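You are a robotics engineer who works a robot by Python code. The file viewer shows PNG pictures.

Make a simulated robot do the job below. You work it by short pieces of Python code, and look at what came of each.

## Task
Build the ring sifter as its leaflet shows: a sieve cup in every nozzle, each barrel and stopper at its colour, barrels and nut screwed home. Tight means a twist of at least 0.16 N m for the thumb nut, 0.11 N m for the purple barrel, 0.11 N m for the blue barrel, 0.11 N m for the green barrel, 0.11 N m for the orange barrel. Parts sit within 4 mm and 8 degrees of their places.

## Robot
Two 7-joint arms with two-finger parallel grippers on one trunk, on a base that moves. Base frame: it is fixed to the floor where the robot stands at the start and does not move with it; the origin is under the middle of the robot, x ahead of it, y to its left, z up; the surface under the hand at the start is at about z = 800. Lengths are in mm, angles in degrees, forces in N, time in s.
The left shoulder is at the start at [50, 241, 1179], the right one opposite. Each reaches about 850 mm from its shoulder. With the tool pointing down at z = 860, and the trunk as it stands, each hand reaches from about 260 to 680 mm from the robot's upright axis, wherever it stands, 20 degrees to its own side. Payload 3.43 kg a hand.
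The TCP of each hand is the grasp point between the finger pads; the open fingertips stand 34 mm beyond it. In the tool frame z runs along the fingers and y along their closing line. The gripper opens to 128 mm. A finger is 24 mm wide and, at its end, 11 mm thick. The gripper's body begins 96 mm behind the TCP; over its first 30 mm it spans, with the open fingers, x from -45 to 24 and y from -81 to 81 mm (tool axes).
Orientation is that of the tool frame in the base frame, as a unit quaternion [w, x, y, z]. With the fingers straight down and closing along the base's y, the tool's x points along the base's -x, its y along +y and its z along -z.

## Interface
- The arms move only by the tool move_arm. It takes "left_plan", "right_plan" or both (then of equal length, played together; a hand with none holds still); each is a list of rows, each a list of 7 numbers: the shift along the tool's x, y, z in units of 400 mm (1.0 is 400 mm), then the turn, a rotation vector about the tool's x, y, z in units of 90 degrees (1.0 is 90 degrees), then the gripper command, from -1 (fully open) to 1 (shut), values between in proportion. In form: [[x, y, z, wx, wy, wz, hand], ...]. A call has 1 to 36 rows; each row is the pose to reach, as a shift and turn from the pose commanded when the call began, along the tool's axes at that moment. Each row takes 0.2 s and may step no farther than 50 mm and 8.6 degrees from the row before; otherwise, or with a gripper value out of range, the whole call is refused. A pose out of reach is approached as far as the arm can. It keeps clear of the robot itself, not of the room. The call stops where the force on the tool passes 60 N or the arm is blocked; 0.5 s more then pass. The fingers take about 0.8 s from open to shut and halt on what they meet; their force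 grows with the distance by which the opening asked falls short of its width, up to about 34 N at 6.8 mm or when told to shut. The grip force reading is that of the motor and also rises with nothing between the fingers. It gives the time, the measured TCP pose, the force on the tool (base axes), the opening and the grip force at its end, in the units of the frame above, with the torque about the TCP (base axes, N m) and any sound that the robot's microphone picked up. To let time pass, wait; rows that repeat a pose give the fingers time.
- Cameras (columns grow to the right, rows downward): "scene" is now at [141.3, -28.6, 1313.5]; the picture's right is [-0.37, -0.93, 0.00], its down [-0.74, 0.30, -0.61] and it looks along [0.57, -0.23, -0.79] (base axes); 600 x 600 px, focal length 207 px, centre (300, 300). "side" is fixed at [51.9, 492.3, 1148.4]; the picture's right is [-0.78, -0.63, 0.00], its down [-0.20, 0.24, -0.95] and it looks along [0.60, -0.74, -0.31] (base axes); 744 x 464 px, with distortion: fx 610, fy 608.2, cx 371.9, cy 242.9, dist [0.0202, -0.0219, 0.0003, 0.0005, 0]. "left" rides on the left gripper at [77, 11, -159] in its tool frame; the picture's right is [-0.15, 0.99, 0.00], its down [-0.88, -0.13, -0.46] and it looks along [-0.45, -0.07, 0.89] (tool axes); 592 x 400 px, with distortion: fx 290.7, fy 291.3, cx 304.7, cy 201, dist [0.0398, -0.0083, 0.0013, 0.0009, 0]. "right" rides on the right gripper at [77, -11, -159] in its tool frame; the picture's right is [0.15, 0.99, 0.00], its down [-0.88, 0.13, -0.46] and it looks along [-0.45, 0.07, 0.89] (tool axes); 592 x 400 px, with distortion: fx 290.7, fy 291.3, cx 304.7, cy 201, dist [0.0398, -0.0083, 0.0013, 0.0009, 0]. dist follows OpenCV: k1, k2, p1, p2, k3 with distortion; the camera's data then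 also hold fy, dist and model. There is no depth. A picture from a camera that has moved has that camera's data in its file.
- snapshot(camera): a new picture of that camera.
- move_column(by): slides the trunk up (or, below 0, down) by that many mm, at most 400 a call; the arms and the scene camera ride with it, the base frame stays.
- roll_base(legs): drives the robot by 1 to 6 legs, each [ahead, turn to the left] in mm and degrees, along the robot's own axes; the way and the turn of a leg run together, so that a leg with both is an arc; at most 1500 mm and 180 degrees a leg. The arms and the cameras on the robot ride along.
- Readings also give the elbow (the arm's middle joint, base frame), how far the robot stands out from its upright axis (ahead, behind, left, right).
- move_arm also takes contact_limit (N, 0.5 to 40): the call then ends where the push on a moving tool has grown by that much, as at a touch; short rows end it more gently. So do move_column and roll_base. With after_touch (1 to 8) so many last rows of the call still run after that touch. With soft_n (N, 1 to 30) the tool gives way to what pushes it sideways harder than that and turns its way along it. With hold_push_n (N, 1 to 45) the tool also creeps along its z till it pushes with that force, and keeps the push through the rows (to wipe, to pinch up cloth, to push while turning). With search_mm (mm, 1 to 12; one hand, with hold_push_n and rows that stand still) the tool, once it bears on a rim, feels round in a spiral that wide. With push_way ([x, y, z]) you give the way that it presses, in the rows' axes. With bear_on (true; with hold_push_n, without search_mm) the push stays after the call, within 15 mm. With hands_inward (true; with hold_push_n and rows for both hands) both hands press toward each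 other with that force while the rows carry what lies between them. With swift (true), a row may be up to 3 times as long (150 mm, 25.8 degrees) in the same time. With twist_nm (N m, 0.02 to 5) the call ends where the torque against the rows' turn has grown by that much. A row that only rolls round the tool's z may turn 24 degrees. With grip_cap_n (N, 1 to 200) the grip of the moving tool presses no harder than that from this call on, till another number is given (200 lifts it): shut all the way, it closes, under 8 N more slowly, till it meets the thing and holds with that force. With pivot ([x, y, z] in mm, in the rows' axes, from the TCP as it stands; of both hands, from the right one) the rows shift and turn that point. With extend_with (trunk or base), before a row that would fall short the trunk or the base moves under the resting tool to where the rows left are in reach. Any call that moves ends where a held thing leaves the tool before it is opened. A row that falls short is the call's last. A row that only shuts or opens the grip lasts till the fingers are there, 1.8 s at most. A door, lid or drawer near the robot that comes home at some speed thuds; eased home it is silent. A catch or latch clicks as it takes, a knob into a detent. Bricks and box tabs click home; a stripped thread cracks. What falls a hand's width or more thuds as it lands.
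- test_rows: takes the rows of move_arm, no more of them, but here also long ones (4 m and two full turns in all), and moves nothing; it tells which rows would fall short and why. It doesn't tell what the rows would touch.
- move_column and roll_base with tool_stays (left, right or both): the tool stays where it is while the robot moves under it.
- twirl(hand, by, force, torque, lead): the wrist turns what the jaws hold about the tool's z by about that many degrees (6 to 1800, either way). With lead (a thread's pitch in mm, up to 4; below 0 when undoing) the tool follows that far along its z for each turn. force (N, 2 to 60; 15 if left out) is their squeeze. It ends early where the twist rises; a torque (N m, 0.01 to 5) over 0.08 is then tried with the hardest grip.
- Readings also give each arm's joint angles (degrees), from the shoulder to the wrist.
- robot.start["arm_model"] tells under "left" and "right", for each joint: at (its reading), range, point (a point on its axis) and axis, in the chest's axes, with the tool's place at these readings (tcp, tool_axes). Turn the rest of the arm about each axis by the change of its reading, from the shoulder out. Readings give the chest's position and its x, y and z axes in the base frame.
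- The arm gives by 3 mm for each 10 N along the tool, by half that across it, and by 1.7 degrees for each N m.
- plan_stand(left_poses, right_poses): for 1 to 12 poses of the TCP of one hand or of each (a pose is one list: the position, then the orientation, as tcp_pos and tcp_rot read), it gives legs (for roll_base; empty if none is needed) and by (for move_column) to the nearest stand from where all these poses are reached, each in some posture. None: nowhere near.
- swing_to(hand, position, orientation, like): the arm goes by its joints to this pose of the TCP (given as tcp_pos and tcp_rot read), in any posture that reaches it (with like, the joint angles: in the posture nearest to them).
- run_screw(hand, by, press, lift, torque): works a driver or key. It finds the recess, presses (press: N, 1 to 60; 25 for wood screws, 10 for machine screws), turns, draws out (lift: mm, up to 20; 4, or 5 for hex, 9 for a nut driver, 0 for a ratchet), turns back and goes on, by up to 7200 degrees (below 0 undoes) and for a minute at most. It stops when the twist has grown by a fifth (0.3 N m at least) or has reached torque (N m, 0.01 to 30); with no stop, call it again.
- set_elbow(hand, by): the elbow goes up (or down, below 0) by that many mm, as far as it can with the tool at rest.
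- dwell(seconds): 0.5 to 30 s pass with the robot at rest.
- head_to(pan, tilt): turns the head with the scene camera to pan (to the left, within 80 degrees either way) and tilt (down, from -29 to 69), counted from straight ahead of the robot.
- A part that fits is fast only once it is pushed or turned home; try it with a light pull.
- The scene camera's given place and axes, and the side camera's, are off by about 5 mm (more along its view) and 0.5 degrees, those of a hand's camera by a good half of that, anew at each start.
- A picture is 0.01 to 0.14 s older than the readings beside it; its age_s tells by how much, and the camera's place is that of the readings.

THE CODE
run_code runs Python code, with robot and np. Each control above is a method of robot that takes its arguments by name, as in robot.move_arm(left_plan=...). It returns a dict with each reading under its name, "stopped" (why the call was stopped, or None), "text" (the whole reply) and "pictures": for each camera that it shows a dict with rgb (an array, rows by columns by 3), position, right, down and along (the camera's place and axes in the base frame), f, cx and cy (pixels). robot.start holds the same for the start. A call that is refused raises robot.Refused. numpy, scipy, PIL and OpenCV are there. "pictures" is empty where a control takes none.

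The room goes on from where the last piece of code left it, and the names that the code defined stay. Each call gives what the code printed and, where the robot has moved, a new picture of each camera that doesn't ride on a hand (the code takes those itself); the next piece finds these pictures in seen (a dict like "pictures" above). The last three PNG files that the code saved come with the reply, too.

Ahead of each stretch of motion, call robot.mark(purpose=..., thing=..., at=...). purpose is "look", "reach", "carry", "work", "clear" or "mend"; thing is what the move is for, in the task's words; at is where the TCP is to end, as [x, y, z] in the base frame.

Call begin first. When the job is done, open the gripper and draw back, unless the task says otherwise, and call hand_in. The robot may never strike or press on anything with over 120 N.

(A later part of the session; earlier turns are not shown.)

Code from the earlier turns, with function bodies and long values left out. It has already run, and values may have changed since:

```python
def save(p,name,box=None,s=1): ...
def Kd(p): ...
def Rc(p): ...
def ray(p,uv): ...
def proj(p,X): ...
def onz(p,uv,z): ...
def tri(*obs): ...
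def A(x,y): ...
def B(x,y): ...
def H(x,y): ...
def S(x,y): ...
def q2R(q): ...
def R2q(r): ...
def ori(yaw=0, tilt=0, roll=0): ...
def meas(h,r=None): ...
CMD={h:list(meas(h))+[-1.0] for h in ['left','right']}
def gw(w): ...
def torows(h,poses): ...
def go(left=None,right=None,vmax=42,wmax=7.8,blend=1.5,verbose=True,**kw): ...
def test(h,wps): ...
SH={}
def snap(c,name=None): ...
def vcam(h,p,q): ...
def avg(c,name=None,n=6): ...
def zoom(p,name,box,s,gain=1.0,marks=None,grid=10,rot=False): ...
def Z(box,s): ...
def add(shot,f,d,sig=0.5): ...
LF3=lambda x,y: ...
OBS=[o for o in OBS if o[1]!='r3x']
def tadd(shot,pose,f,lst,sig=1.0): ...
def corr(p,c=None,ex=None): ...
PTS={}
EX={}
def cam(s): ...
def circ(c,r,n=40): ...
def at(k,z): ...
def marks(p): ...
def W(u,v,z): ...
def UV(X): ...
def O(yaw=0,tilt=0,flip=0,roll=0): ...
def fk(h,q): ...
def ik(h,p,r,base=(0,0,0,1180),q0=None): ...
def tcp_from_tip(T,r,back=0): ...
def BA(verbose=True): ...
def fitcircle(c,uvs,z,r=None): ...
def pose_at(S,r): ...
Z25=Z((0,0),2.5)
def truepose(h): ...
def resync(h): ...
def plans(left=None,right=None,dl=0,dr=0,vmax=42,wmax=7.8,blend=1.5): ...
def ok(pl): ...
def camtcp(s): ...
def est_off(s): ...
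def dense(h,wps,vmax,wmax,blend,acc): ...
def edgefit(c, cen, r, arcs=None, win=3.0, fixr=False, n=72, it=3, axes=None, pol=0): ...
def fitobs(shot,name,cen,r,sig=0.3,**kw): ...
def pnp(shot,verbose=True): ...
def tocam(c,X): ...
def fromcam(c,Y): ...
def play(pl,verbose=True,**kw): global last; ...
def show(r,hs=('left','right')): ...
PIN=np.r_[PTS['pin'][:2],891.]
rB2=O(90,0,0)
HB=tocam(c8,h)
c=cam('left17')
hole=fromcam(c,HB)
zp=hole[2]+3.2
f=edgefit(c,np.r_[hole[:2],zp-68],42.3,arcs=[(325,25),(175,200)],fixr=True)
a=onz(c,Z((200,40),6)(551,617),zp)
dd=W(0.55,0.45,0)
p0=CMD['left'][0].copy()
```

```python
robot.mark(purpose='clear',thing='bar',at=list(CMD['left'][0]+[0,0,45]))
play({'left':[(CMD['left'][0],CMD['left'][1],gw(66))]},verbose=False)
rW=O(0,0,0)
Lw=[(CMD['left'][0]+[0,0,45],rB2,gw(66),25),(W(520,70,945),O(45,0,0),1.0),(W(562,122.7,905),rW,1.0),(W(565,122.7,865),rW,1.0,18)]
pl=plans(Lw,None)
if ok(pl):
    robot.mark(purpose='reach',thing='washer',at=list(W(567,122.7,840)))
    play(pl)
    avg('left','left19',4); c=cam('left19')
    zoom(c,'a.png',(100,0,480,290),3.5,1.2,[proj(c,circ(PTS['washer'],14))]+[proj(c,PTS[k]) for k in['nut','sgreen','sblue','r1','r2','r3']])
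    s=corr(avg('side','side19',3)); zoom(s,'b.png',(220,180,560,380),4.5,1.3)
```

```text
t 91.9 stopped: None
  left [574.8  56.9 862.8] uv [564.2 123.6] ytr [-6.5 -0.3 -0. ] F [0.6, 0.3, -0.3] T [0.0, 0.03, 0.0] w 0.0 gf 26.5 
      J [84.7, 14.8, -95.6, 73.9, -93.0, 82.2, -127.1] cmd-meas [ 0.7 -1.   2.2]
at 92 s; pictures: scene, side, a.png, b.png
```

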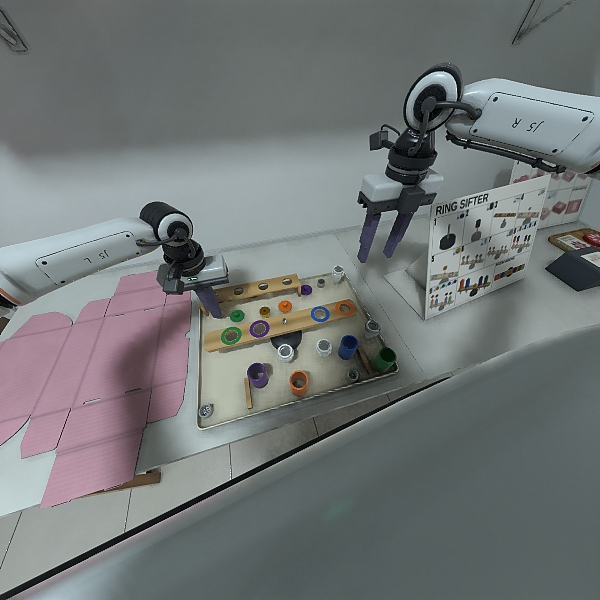

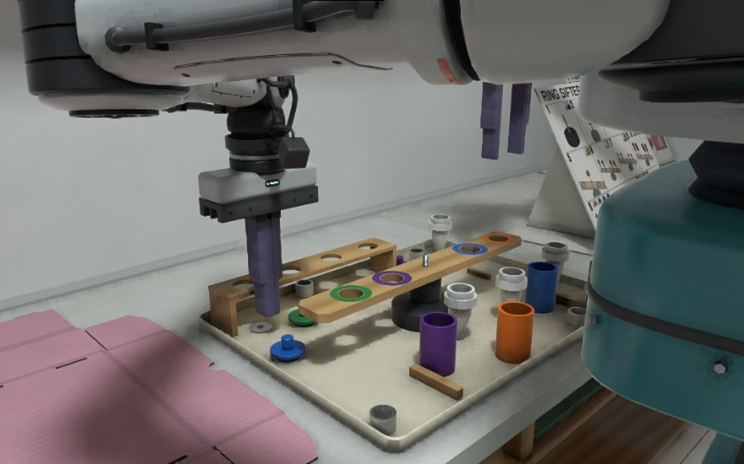

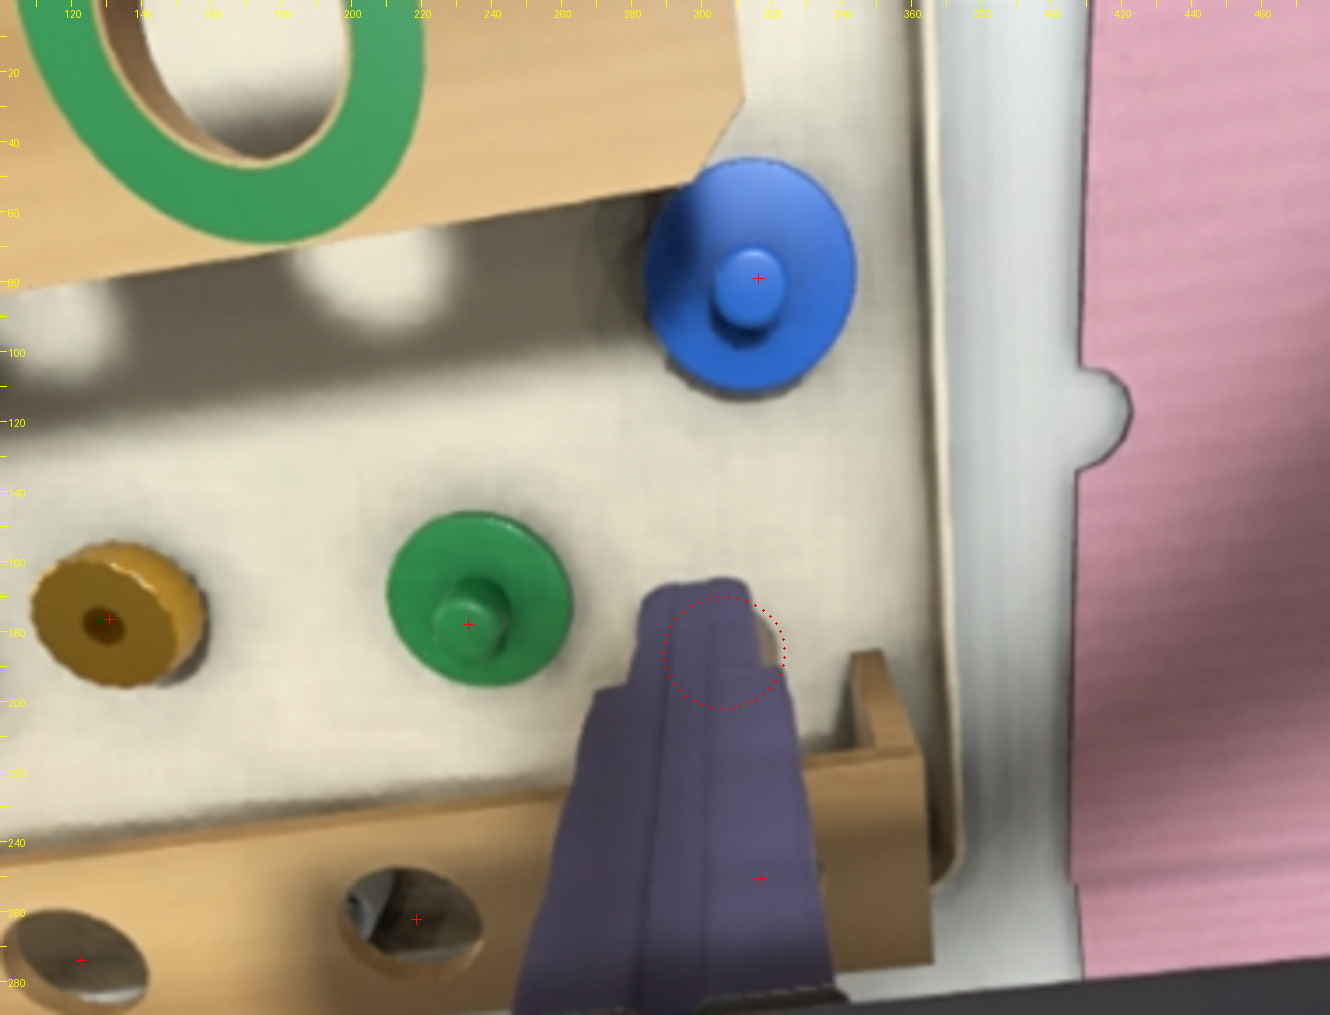

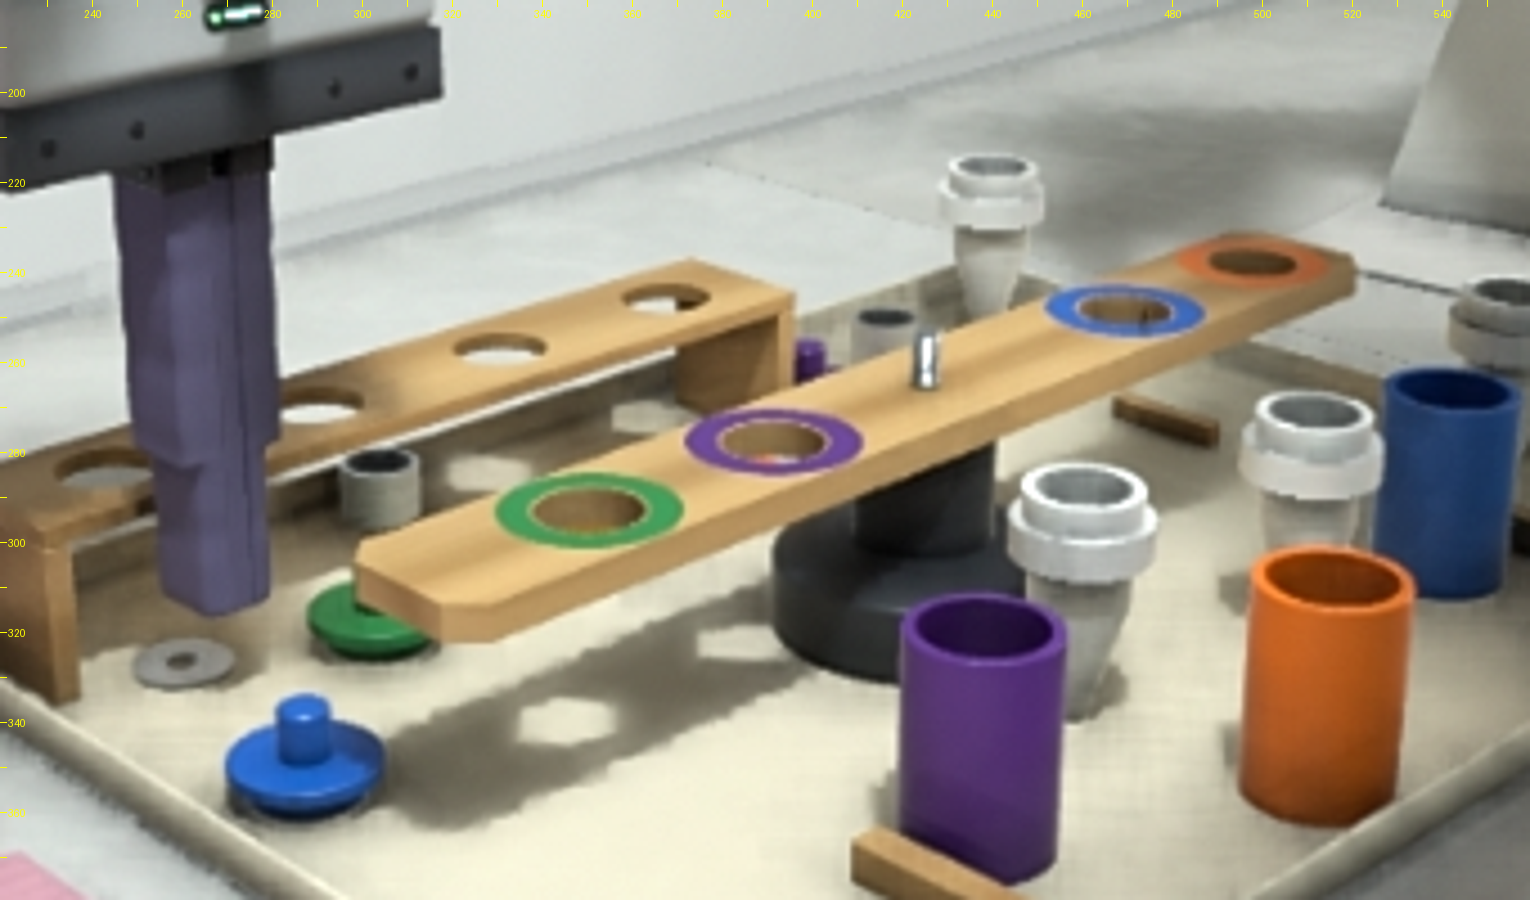

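```python
add('left19',Z((100,0),3.5),dict(nut=(103,625),sgreen=(465,630),sblue=(750,288),r2=(411,923),r3=(76,963)))
add('side19',Z((220,180),4.5),dict(hG=(589,510),hP=(774,441),hB=(1126,311),hO=(1252,262),r2=(316,405),r3=(500,348),r4=(666,297)))
pnp('left19'); oL=est_off('left19'); print(oL)
robot.mark(purpose='work',thing='washer',at=list(W(545,128,840)))
r=go(left=[(W(567.5,122.7,850)+oL,rW),(W(567.5,122.7,833)+oL,rW,None,3)],vmax=8,blend=1,contact_limit=3)
print('tip offset',meas('left')[0][2]-805.9)
if r['stopped']:
    p0=CMD['left'][0].copy()
    r=go(left=[(p0+W(-22,5,0),rW)],vmax=4,blend=1,hold_push_n=4)
    s=corr(avg('side','side20',3)); zoom(s,'b.png',(220,270,340,370),8,1.3,[proj(s,circ(PTS['washer'],14))])
```

```text
pnp left19 [1.1, -0.88, -0.74, -0.03, -0.05, 0.02] [[0.5, -0.1], [-0.6, -0.3], [0.3, -0.6], [-0.0, 0.3], [0.1, 0.4]]
[ 0.4 -0.4  1.2]
t 94.2 stopped: stopped in row 8 (left hand): the force on the tool changed by as much as was asked; the commanded pose now lies on the row's line, as far along as the tool got
  left [578.1  53.9 839.9] uv [567.9 121. ] ytr [-6.5 -0.3 -0. ] F [0.5, 1.3, 0.2] T [-0.02, 0.01, 0.03] w 0.0 gf 26.7 
      J [82.4, 13.6, -96.6, 71.2, -94.3, 79.9, -128.2] cmd-meas [ 0.3  1.4 -0.1]
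tip offset 34.0
t 95.9 stopped: None
  left [557.5  62.2 840.2] uv [546.4 126.8] ytr [-6.5  0.1  0.1] F [0.8, -0.9, 3.2] T [-0.02, -0.05, 0.01] w 0.0 gf 26.3 
      J [82.5, 17.1, -97.0, 78.8, -95.4, 79.6, -124.1] cmd-meas [0. 0. 0.]
at 96 s; pictures: scene, side, b.png
```

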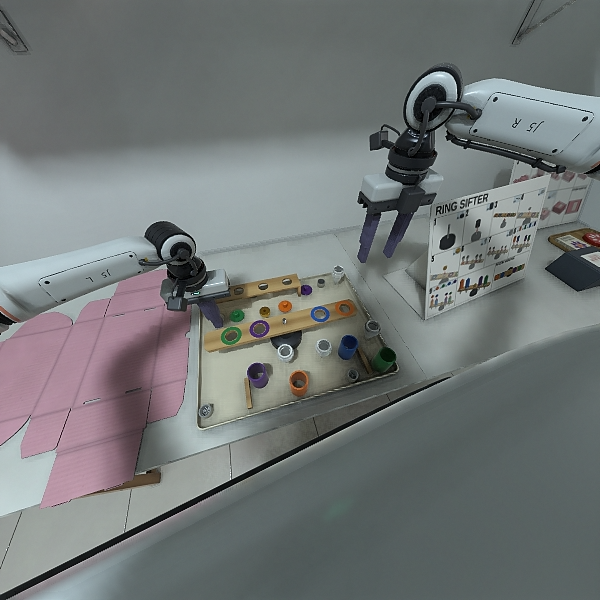

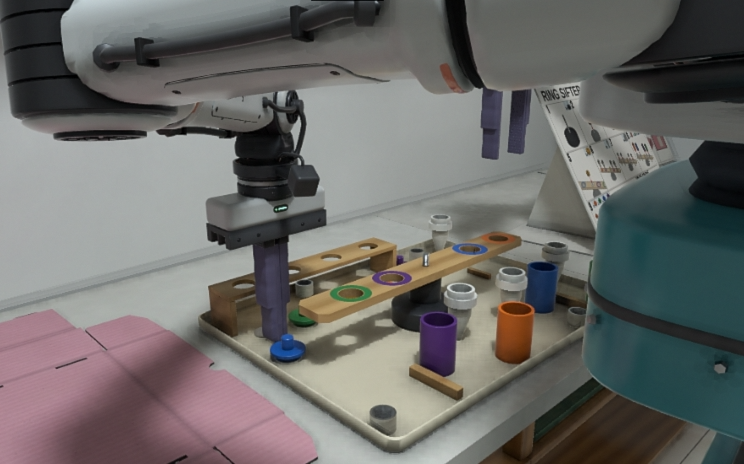

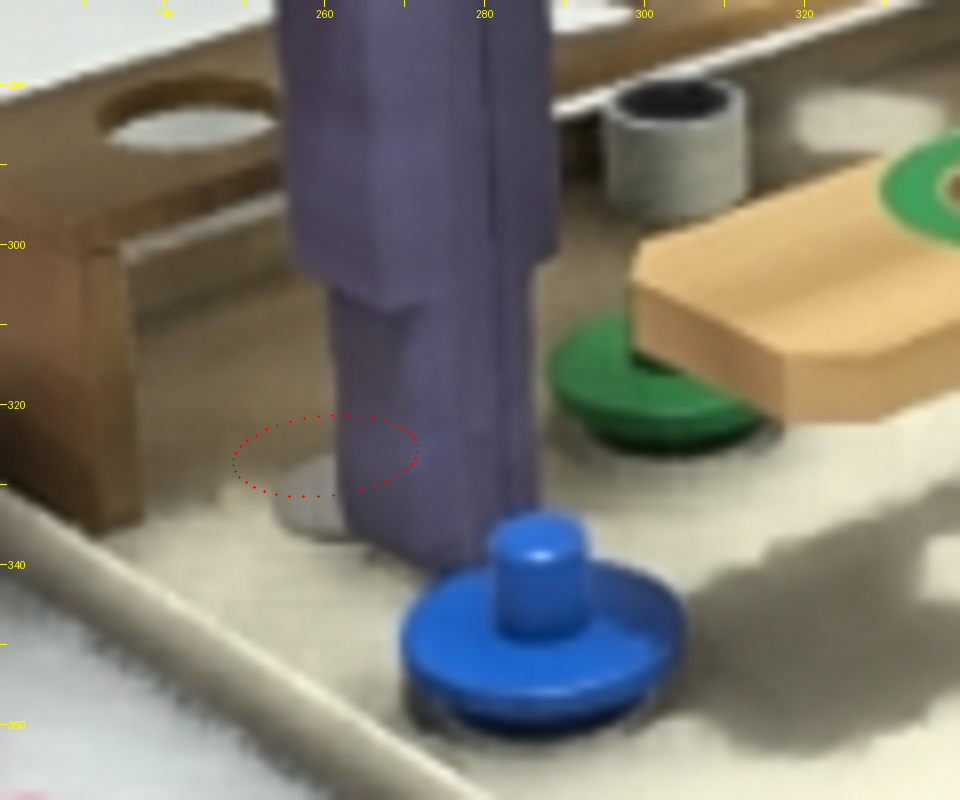

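```python
for i,o in enumerate(OBS):
    if o[1]=='washer': OBS[i]=(o[0],'washer_old',*o[2:])
PTS['washer_old']=PTS['washer']
robot.mark(purpose='reach',thing='washer',at=list(W(562,127,838.5)))
p0=CMD['left'][0].copy()
r=go(left=[(p0+[0,0,8],rW,1.0,8),(W(562,127.5,853),rW,gw(38),8)],blend=1)
avg('left','left21',4); c=cam('left21')
zoom(c,'a.png',(200,110,400,260),6,1.2,[proj(c,circ(W(562,127,805.9),14))]+[proj(c,PTS[k]) for k in['nut','sgreen','sblue','r1','r2','r3']])
```

```text
t 97.2 stopped: None
  left [573.2  60.5 850.8] uv [562.2 127. ] ytr [-6.5 -0.2  0.1] F [0.3, -0.4, -0.7] T [0.0, 0.0, 0.02] w 38.1 gf 0.0 
      J [83.4, 15.6, -96.2, 74.4, -93.9, 80.9, -127.1] cmd-meas [-0.2  0.6  2.2]
at 97 s; pictures: scene, side, a.png
```

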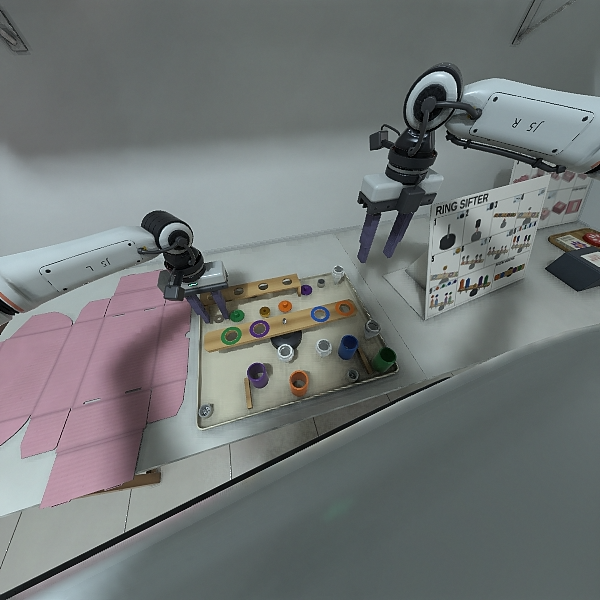

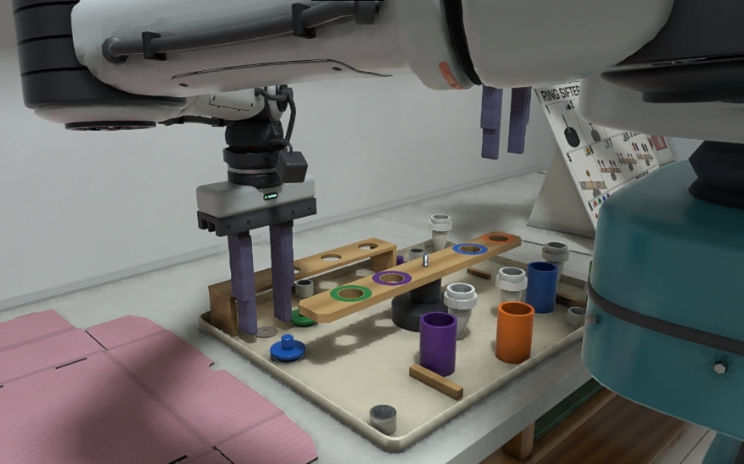

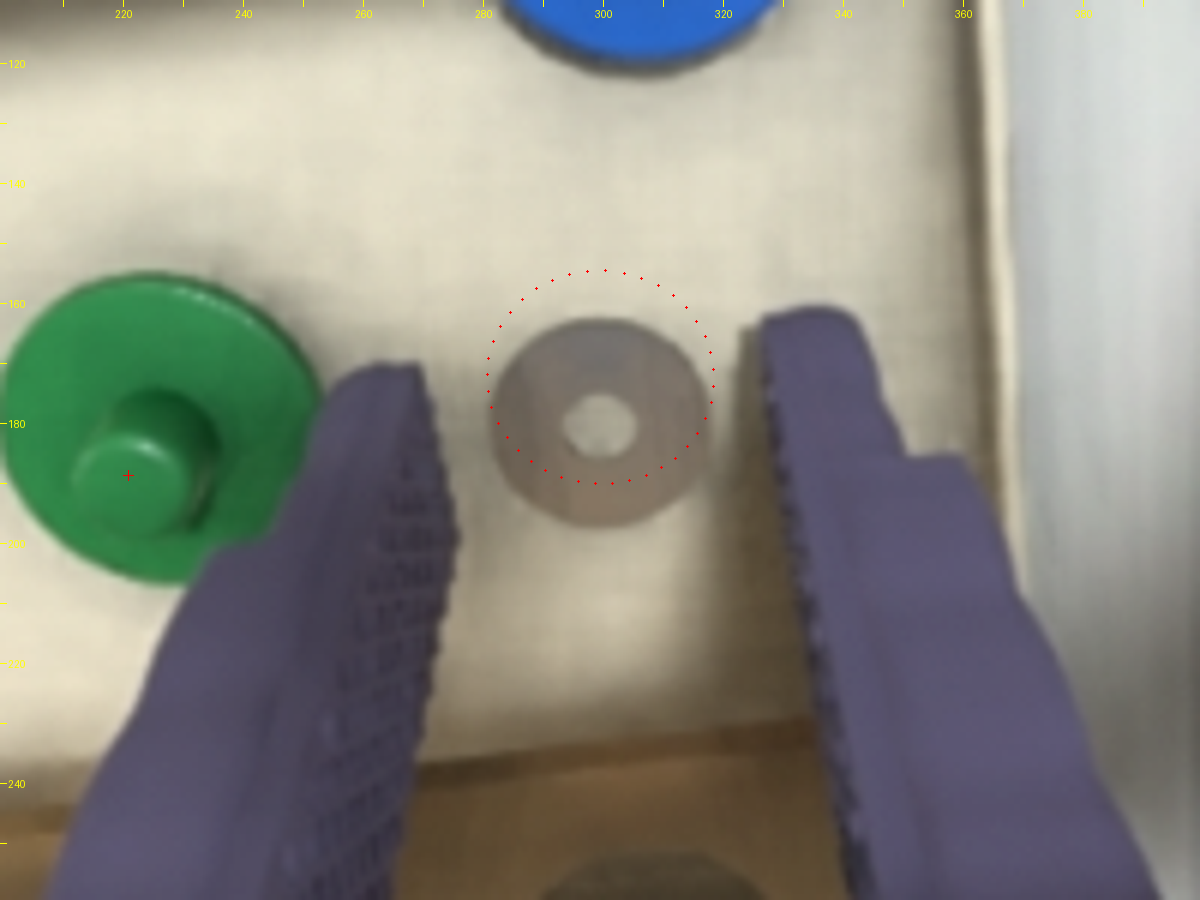

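```python
c=cam('left21'); wc,wr,e,n=edgefit(c,W(568,127.5,805.9),14); print(UV(wc),wr,e,edgefit(c,wc,4.5)[1])
oL=est_off('left21'); print(oL)
tg=np.r_[wc[:2],0]+W(-0.7,0,0)+oL
r=go(left=[(tg+[0,0,846],rW),(tg+[0,0,833],rW,None,2.5)],vmax=5,blend=1,contact_limit=2.5)
r=play({'left':[(CMD['left'][0],rW,1.0)]},grip_cap_n=14,hold_push_n=1.5)
avg('left','left22',4); c=cam('left22')
zoom(c,'a.png',(230,130,370,240),7,1.4)
```

```text
[568.  126.1 805.9] 14.145806330544938 0.08174926939038318 4.182877227105789
[-1.4 -0.   2.4]
t 99.2 stopped: stopped in row 8 (left hand): the force on the tool changed by as much as was asked; the commanded pose now lies on the row's line, as far along as the tool got
  left [577.7  59.6 837.9] uv [566.8 126.6] ytr [-6.7 -0.1  0.1] F [-0.6, -0.3, -0.1] T [0.01, 0.03, 0.0] w 38.1 gf 0.0 
      J [82.2, 14.5, -96.6, 72.2, -94.6, 79.7, -128.1] cmd-meas [-0.9 -0.6 -0. ]
t 100.8 stopped: None
  left [577.6  59.5 837.8] uv [566.7 126.5] ytr [-6.7 -0.1 -0. ] F [0.6, 0.6, 2.2] T [-0.01, 0.02, 0.01] w 26.2 gf 12.2 
      J [82.2, 14.6, -96.6, 72.3, -94.6, 79.6, -128.1] cmd-meas [0. 0. 0.]
at 101 s; pictures: scene, side, a.png
```

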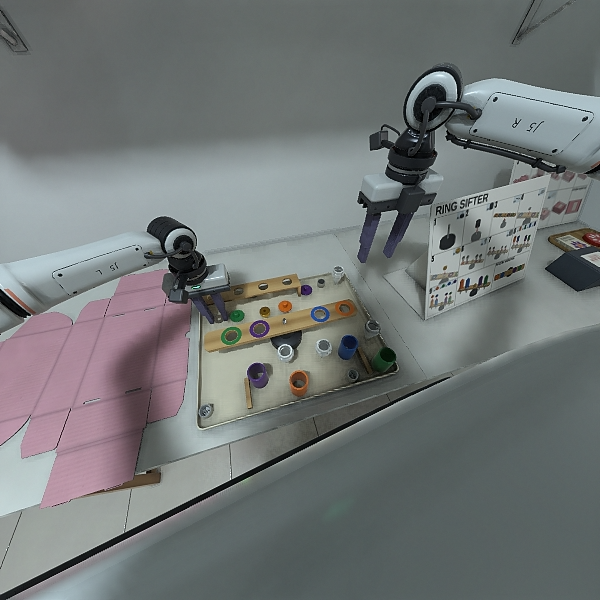

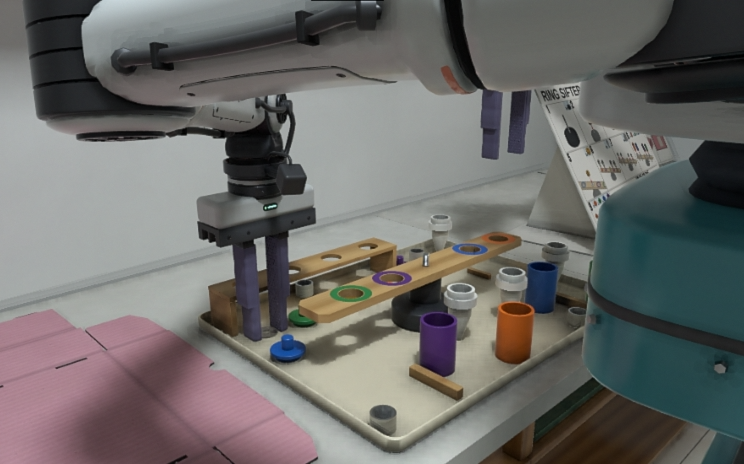

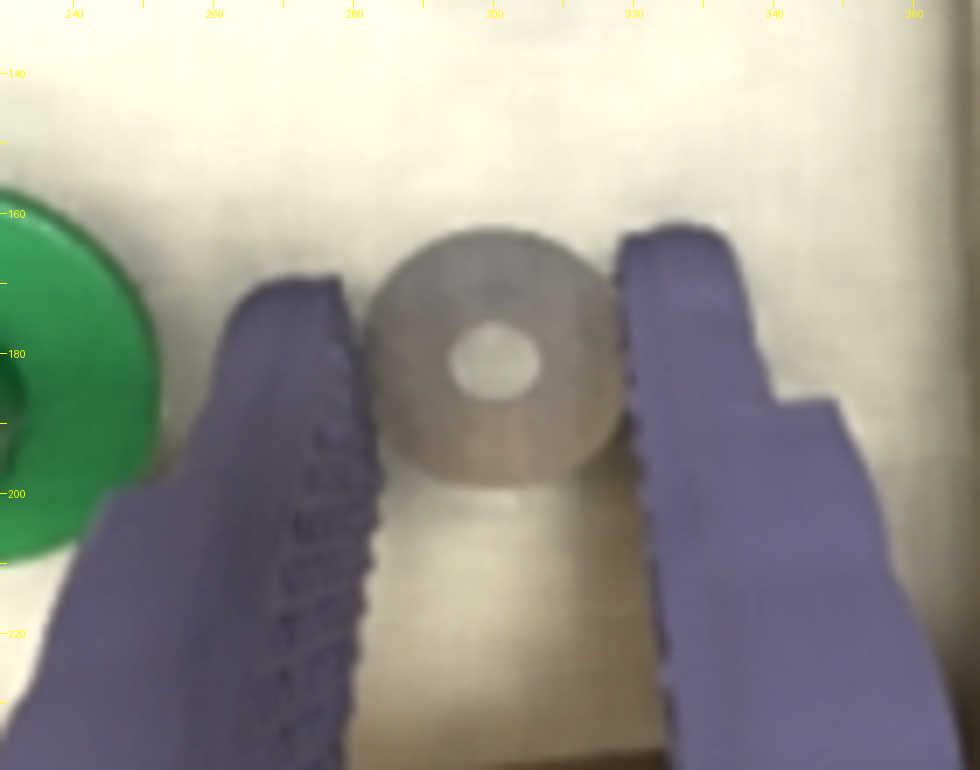

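```python
c=cam('left22'); wc,wr,e,n=edgefit(c,np.r_[wc[:2],805.9],14.1,arcs=[(220,320),(40,140)]); print(UV(wc),wr,e)
HW=tocam(c,wc); relW=CMD['left'][0]-wc; print(relW)
robot.mark(purpose='carry',thing='washer',at=list(np.r_[PIN[:2],912]))
r=go(left=[(CMD['left'][0]+W(-2,0,8),rW,1.0,6),(CMD['left'][0]+W(-8,-2,25),rW,1.0,12)],blend=1)
avg('left','left23',4); c=cam('left23')
zoom(c,'a.png',(230,130,370,240),7,1.4,[proj(c,circ(fromcam(c,HW),14.1))])
```

```text
[566.1 125.9 805.9] 14.246386251607495 0.0586069299592511
[ 0.7  0.5 31.9]
t 102.0 stopped: None
  left [569.1  58.1 861.9] uv [558.4 124.1] ytr [-6.7 -0.1  0.1] F [0.3, -0.5, 0.2] T [-0.01, 0.02, 0.01] w 26.2 gf 12.7 
      J [84.4, 15.9, -95.6, 76.2, -93.5, 81.9, -125.9] cmd-meas [0.3 0.3 0.9]
at 102 s; pictures: scene, side, a.png
```

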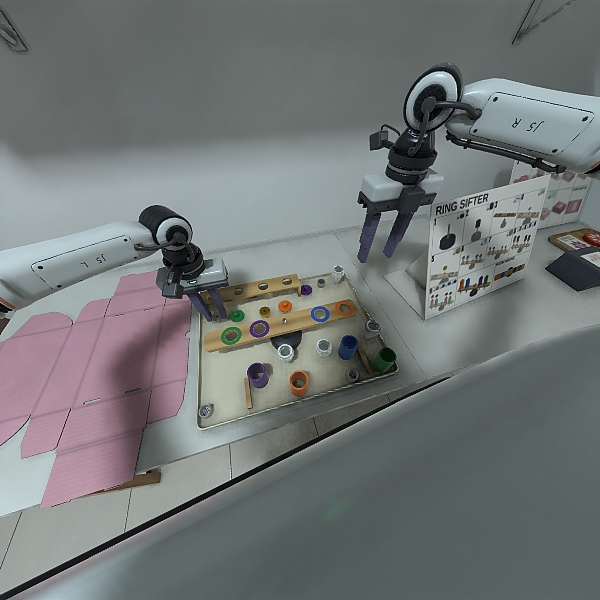

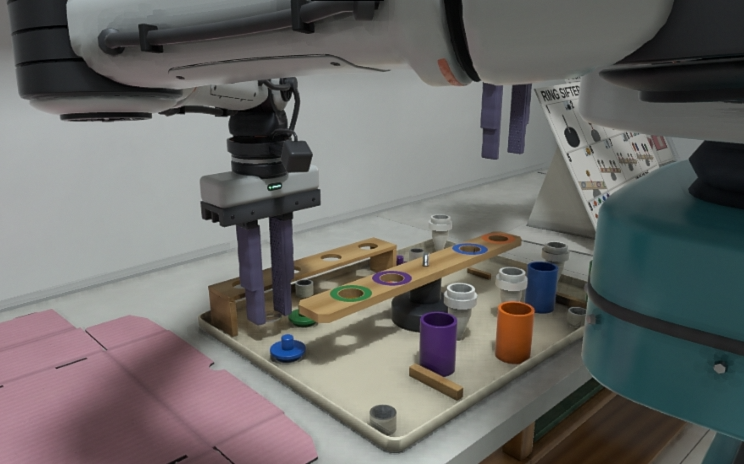

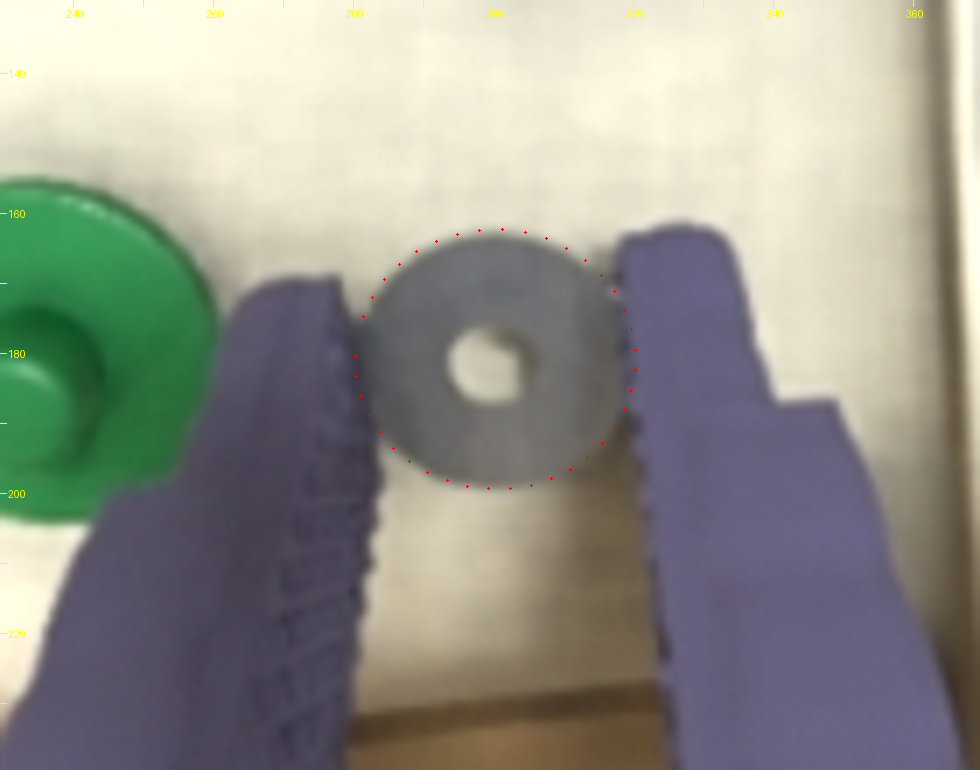

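```python
PIN=np.array([453.2,-96.7,891.]); PTS['pin']=PIN.copy()
r=go(left=[(W(548,110,935),rW,1.0,25),(W(500,-20,938),rW,1.0,30),(np.r_[PIN[:2],897]+W(22,0,0)+relW,rW,1.0,16)],blend=1.5)
avg('left','left24',4); c=cam('left24')
zoom(c,'a.png',(230,110,370,240),8,1.2,[proj(c,circ(fromcam(c,HW),14.1)),proj(c,PIN)])
zoom(c,'b.png',(0,0,592,300),2.5,1.2)
```

```text
t 104.4 stopped: None
  left [475.9 -99.5 927.7] uv [484.3 -43.3] ytr [-6.7 -0.1  0.1] F [-0.8, -0.8, -0.6] T [0.0, -0.02, -0.01] w 26.2 gf 12.5 
      J [90.1, -5.1, -91.9, 76.4, -89.4, 88.3, -105.1] cmd-meas [-0.2  0.8  1.2]
at 104 s; pictures: scene, side, a.png, b.png
```

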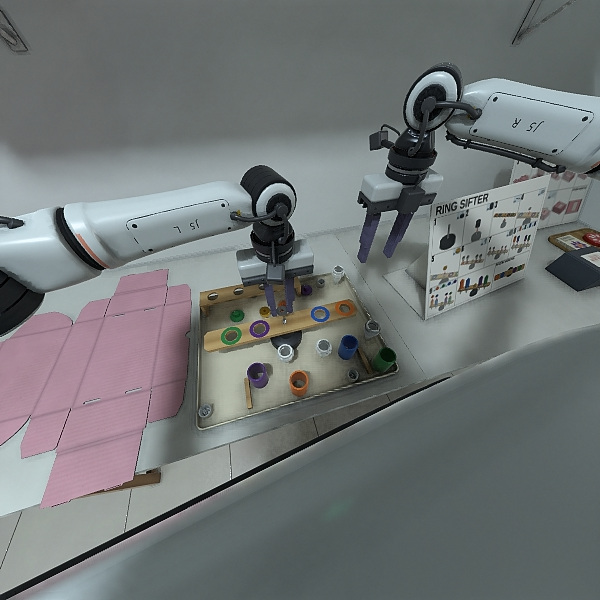

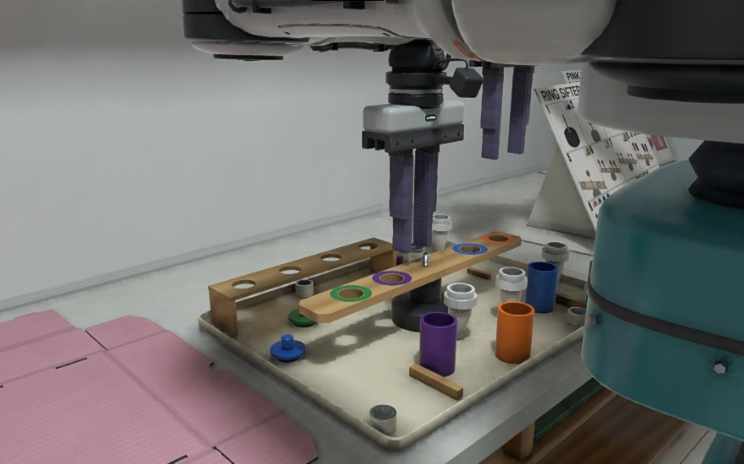

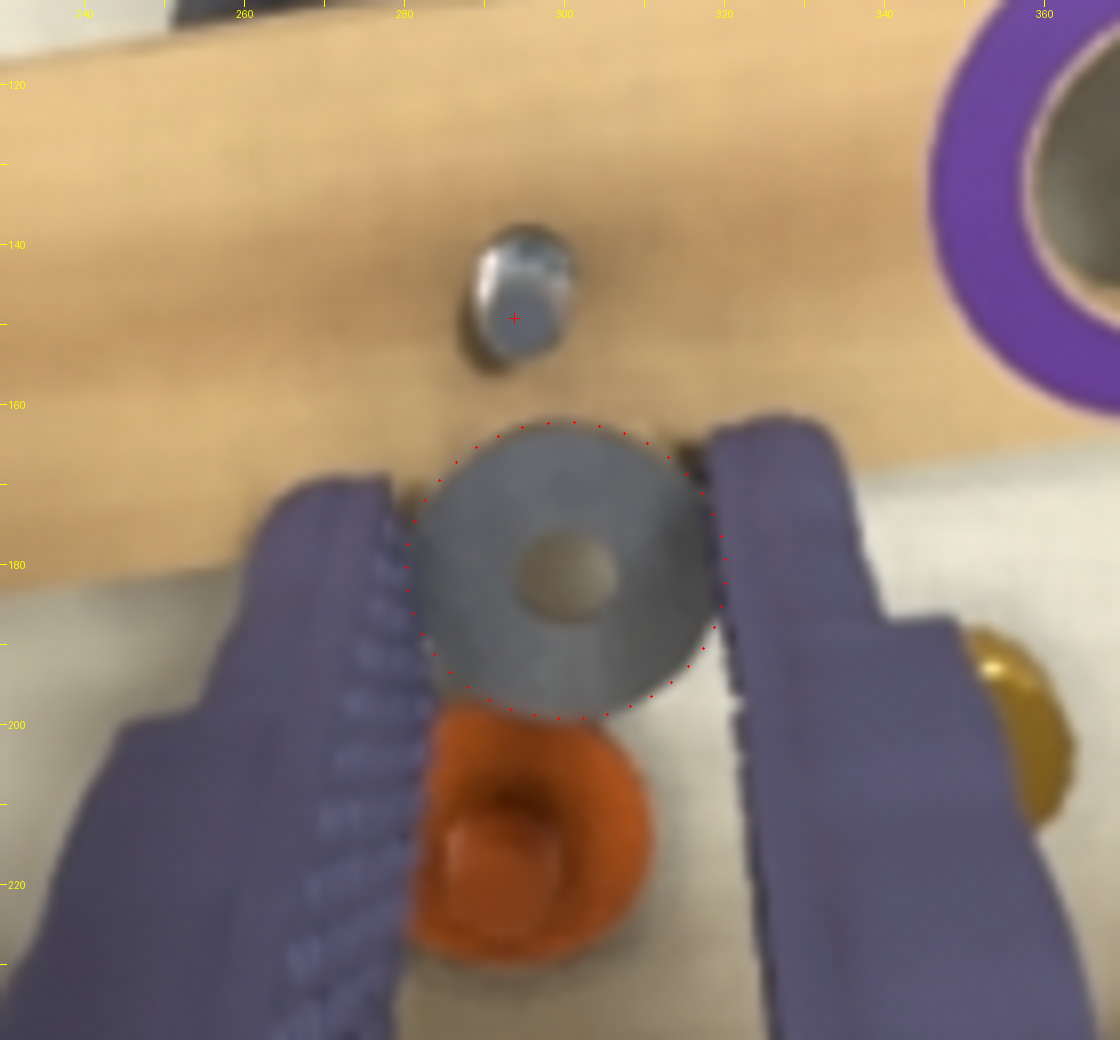

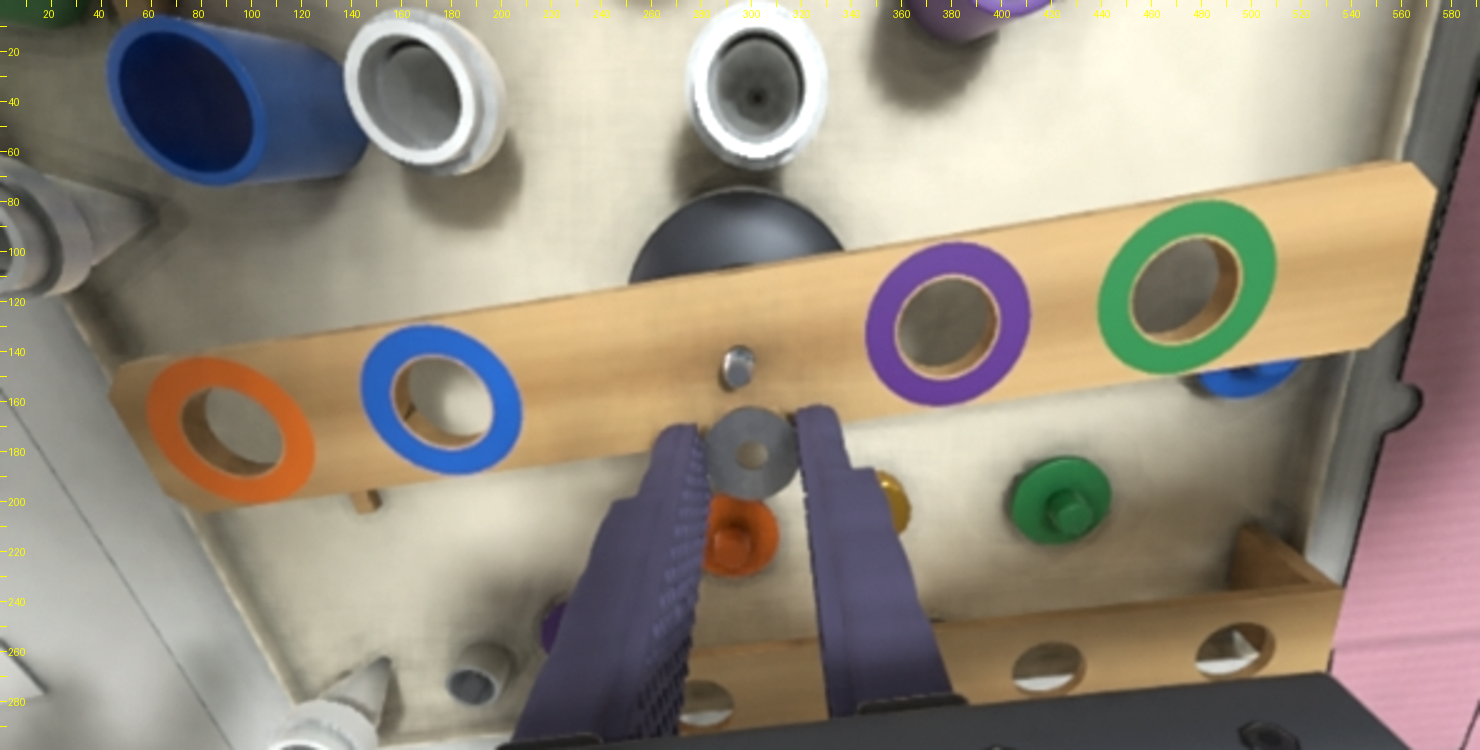

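```python
add('left24',Z25,dict(noz2=(409,91),blue=(186,107,.8),sgreen=(1069,513),sorange=(731,543,.7),cupC=(473,685),r1=(1235,651),r2=(1049,668),pin=(737.5,374,.6)))
pnp('left24'); c=cam('left24')
for k,uv in dict(hO=(232,431),hB=(441,401),hP=(948,327),hG=(1186,289)).items():
    fitobs('left24',k,onz(c,Z25(*uv),875),23.3)
BA(False); c=cam('left24'); print(EX['left24'],[(k,UV(PTS[k])) for k in('hO','hB','hP','hG','pin')])
w=fromcam(c,HW); w2=edgefit(c,w,14.1,arcs=[(230,310),(50,90)]); w3=edgefit(c,w,4.2); print(w,w2,w3)
pin=onz(c,Z((230,110),8)(520,323),891.); print(pin)
d=pin-w3[0]; print(d)
r=go(left=[(CMD['left'][0]+[d[0],d[1],d[2]+3.6],rW)],vmax=10,blend=1)
avg('left','left25',4); c=cam('left25'); w=fromcam(c,tocam(cam('left24'),w3[0]))
zoom(c,'a.png',(265,145,335,215),14,1.4,[proj(c,circ(w,4.2,16)),proj(c,w-[0,0,3.6])])
```

```text
pnp left24 [-0.42, 0.75, 0.45, 0.07, 0.07, 0.0] [[-0.2, 0.8], [0.2, -1.3], [1.0, 1.3], [-0.3, 3.0], [0.0, 0.3], [-0.4, -1.0], [-0.8, -0.1], [0.3, -1.3]]
hO [ 463.9 -199.5  875. ] r 23.54 e 0.07 n 70
hB [ 463.5 -134.1  875. ] r 23.43 e 0.06 n 72
hP [462.5  17.3 875. ] r 23.49 e 0.00 n 72
hG [462.1  82.9 875. ] r 23.50 e 0.05 n 70
[-0.9  0.5  0.6  0.1  0.   0. ] [('hO', array([ 463.7, -199.5,  875.2])), ('hB', array([ 463.4, -134.5,  874.6])), ('hP', array([462.1,  16.6, 875.4])), ('hG', array([461.7,  81.9, 875.5])), ('pin', array([462.3, -44. , 890. ]))]
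[476.  -99.4 895.9] (array([475.9, -99.8, 895.9]), np.float64(14.3316208797471), 0.09382135180976903, 23) (array([476.3, -99.5, 895.9]), np.float64(4.536901566592041), 0.07632490072414555, 71)
[454.3 -97.7 891. ]
[-22.    1.9  -4.9]
t 105.7 stopped: None
  left [453.6 -96.8 926. ] uv [461.8 -43.2] ytr [-6.7 -0.2  0.1] F [-0.1, -0.6, 0.3] T [0.0, -0.02, -0.03] w 26.3 gf 12.6 
      J [90.0, -3.9, -92.1, 81.9, -89.6, 88.0, -100.8] cmd-meas [ 0.1 -0.1  1.6]
at 106 s; pictures: scene, side, a.png
```

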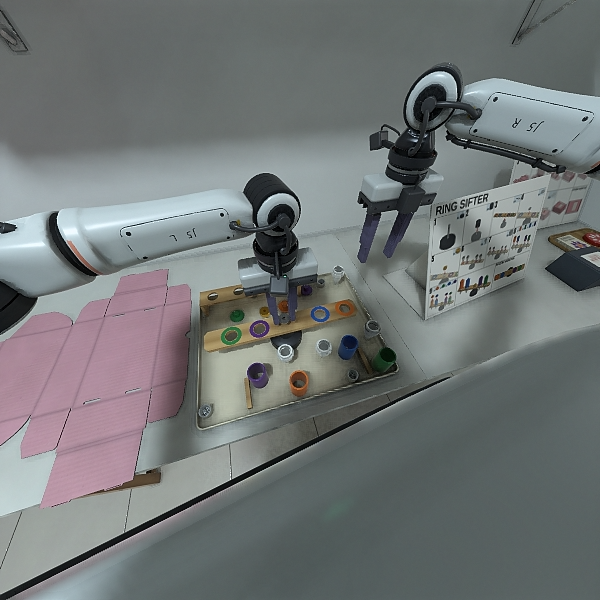

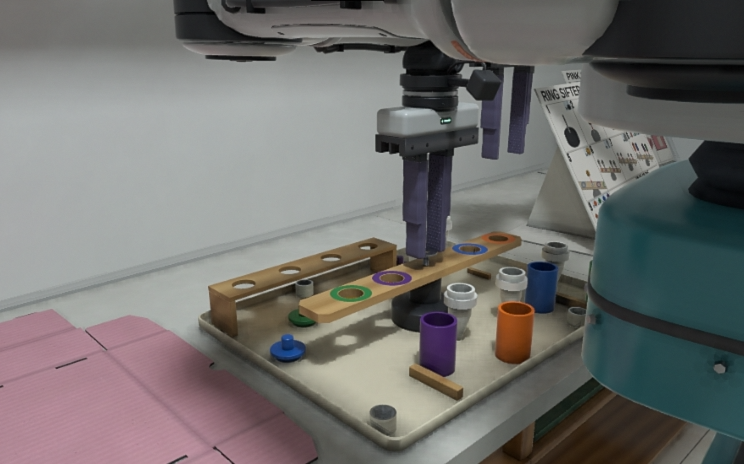

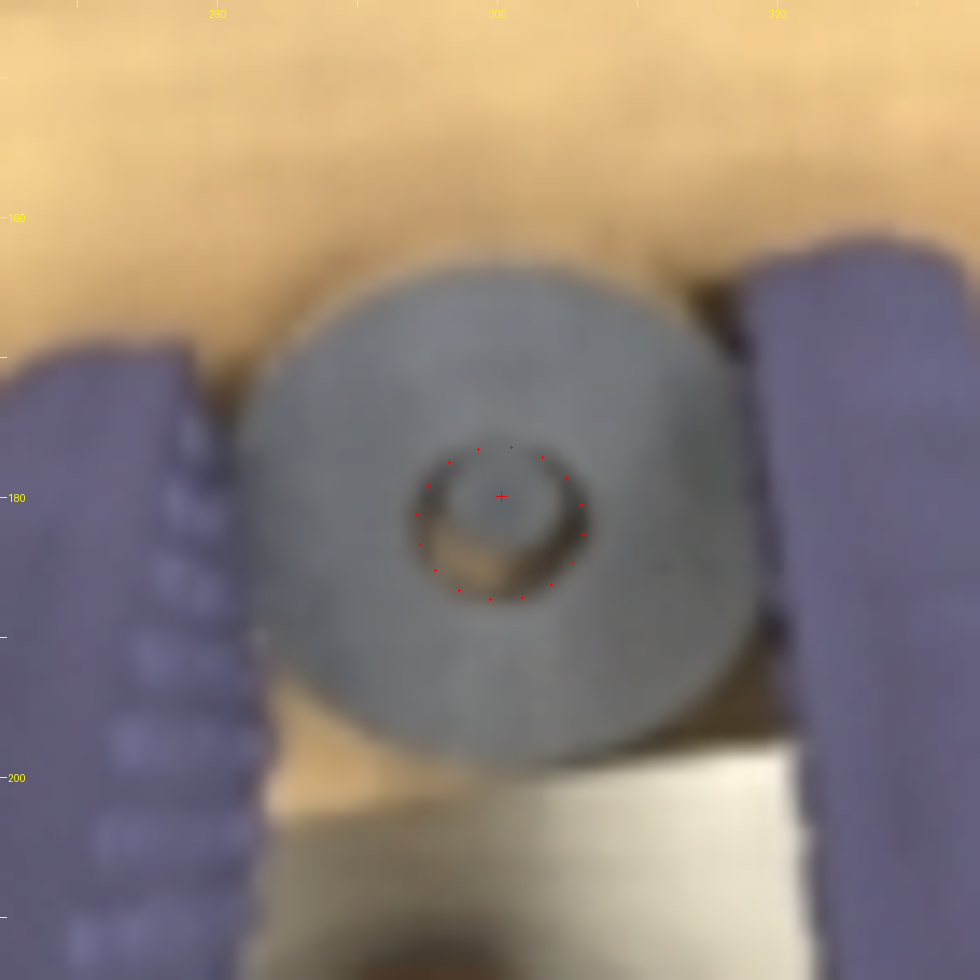

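```python
r=go(left=[(CMD['left'][0]+[0,0,-21],rW)],vmax=3,blend=1,contact_limit=2.5)
avg('left','left26',3); c=cam('left26')
zoom(c,'a.png',(255,140,345,225),10,1.4)
s=corr(avg('side','side26',3)); zoom(s,'b.png',(390,225,460,285),12,1.4)
```

```text
t 107.8 stopped: stopped in row 8 (left hand): the force on the tool changed by as much as was asked; the commanded pose now lies on the row's line, as far along as the tool got
  left [454.7 -97.2 909.7] uv [462.9 -43.5] ytr [-6.7 -0.2  0.1] F [0.1, -0.1, 0.4] T [0.0, 0.03, 0.0] w 26.3 gf 12.1 
      J [88.5, -4.1, -93.4, 81.6, -90.8, 86.6, -100.9] cmd-meas [-1.   0.3  0. ]
at 108 s; pictures: scene, side, a.png, b.png
```

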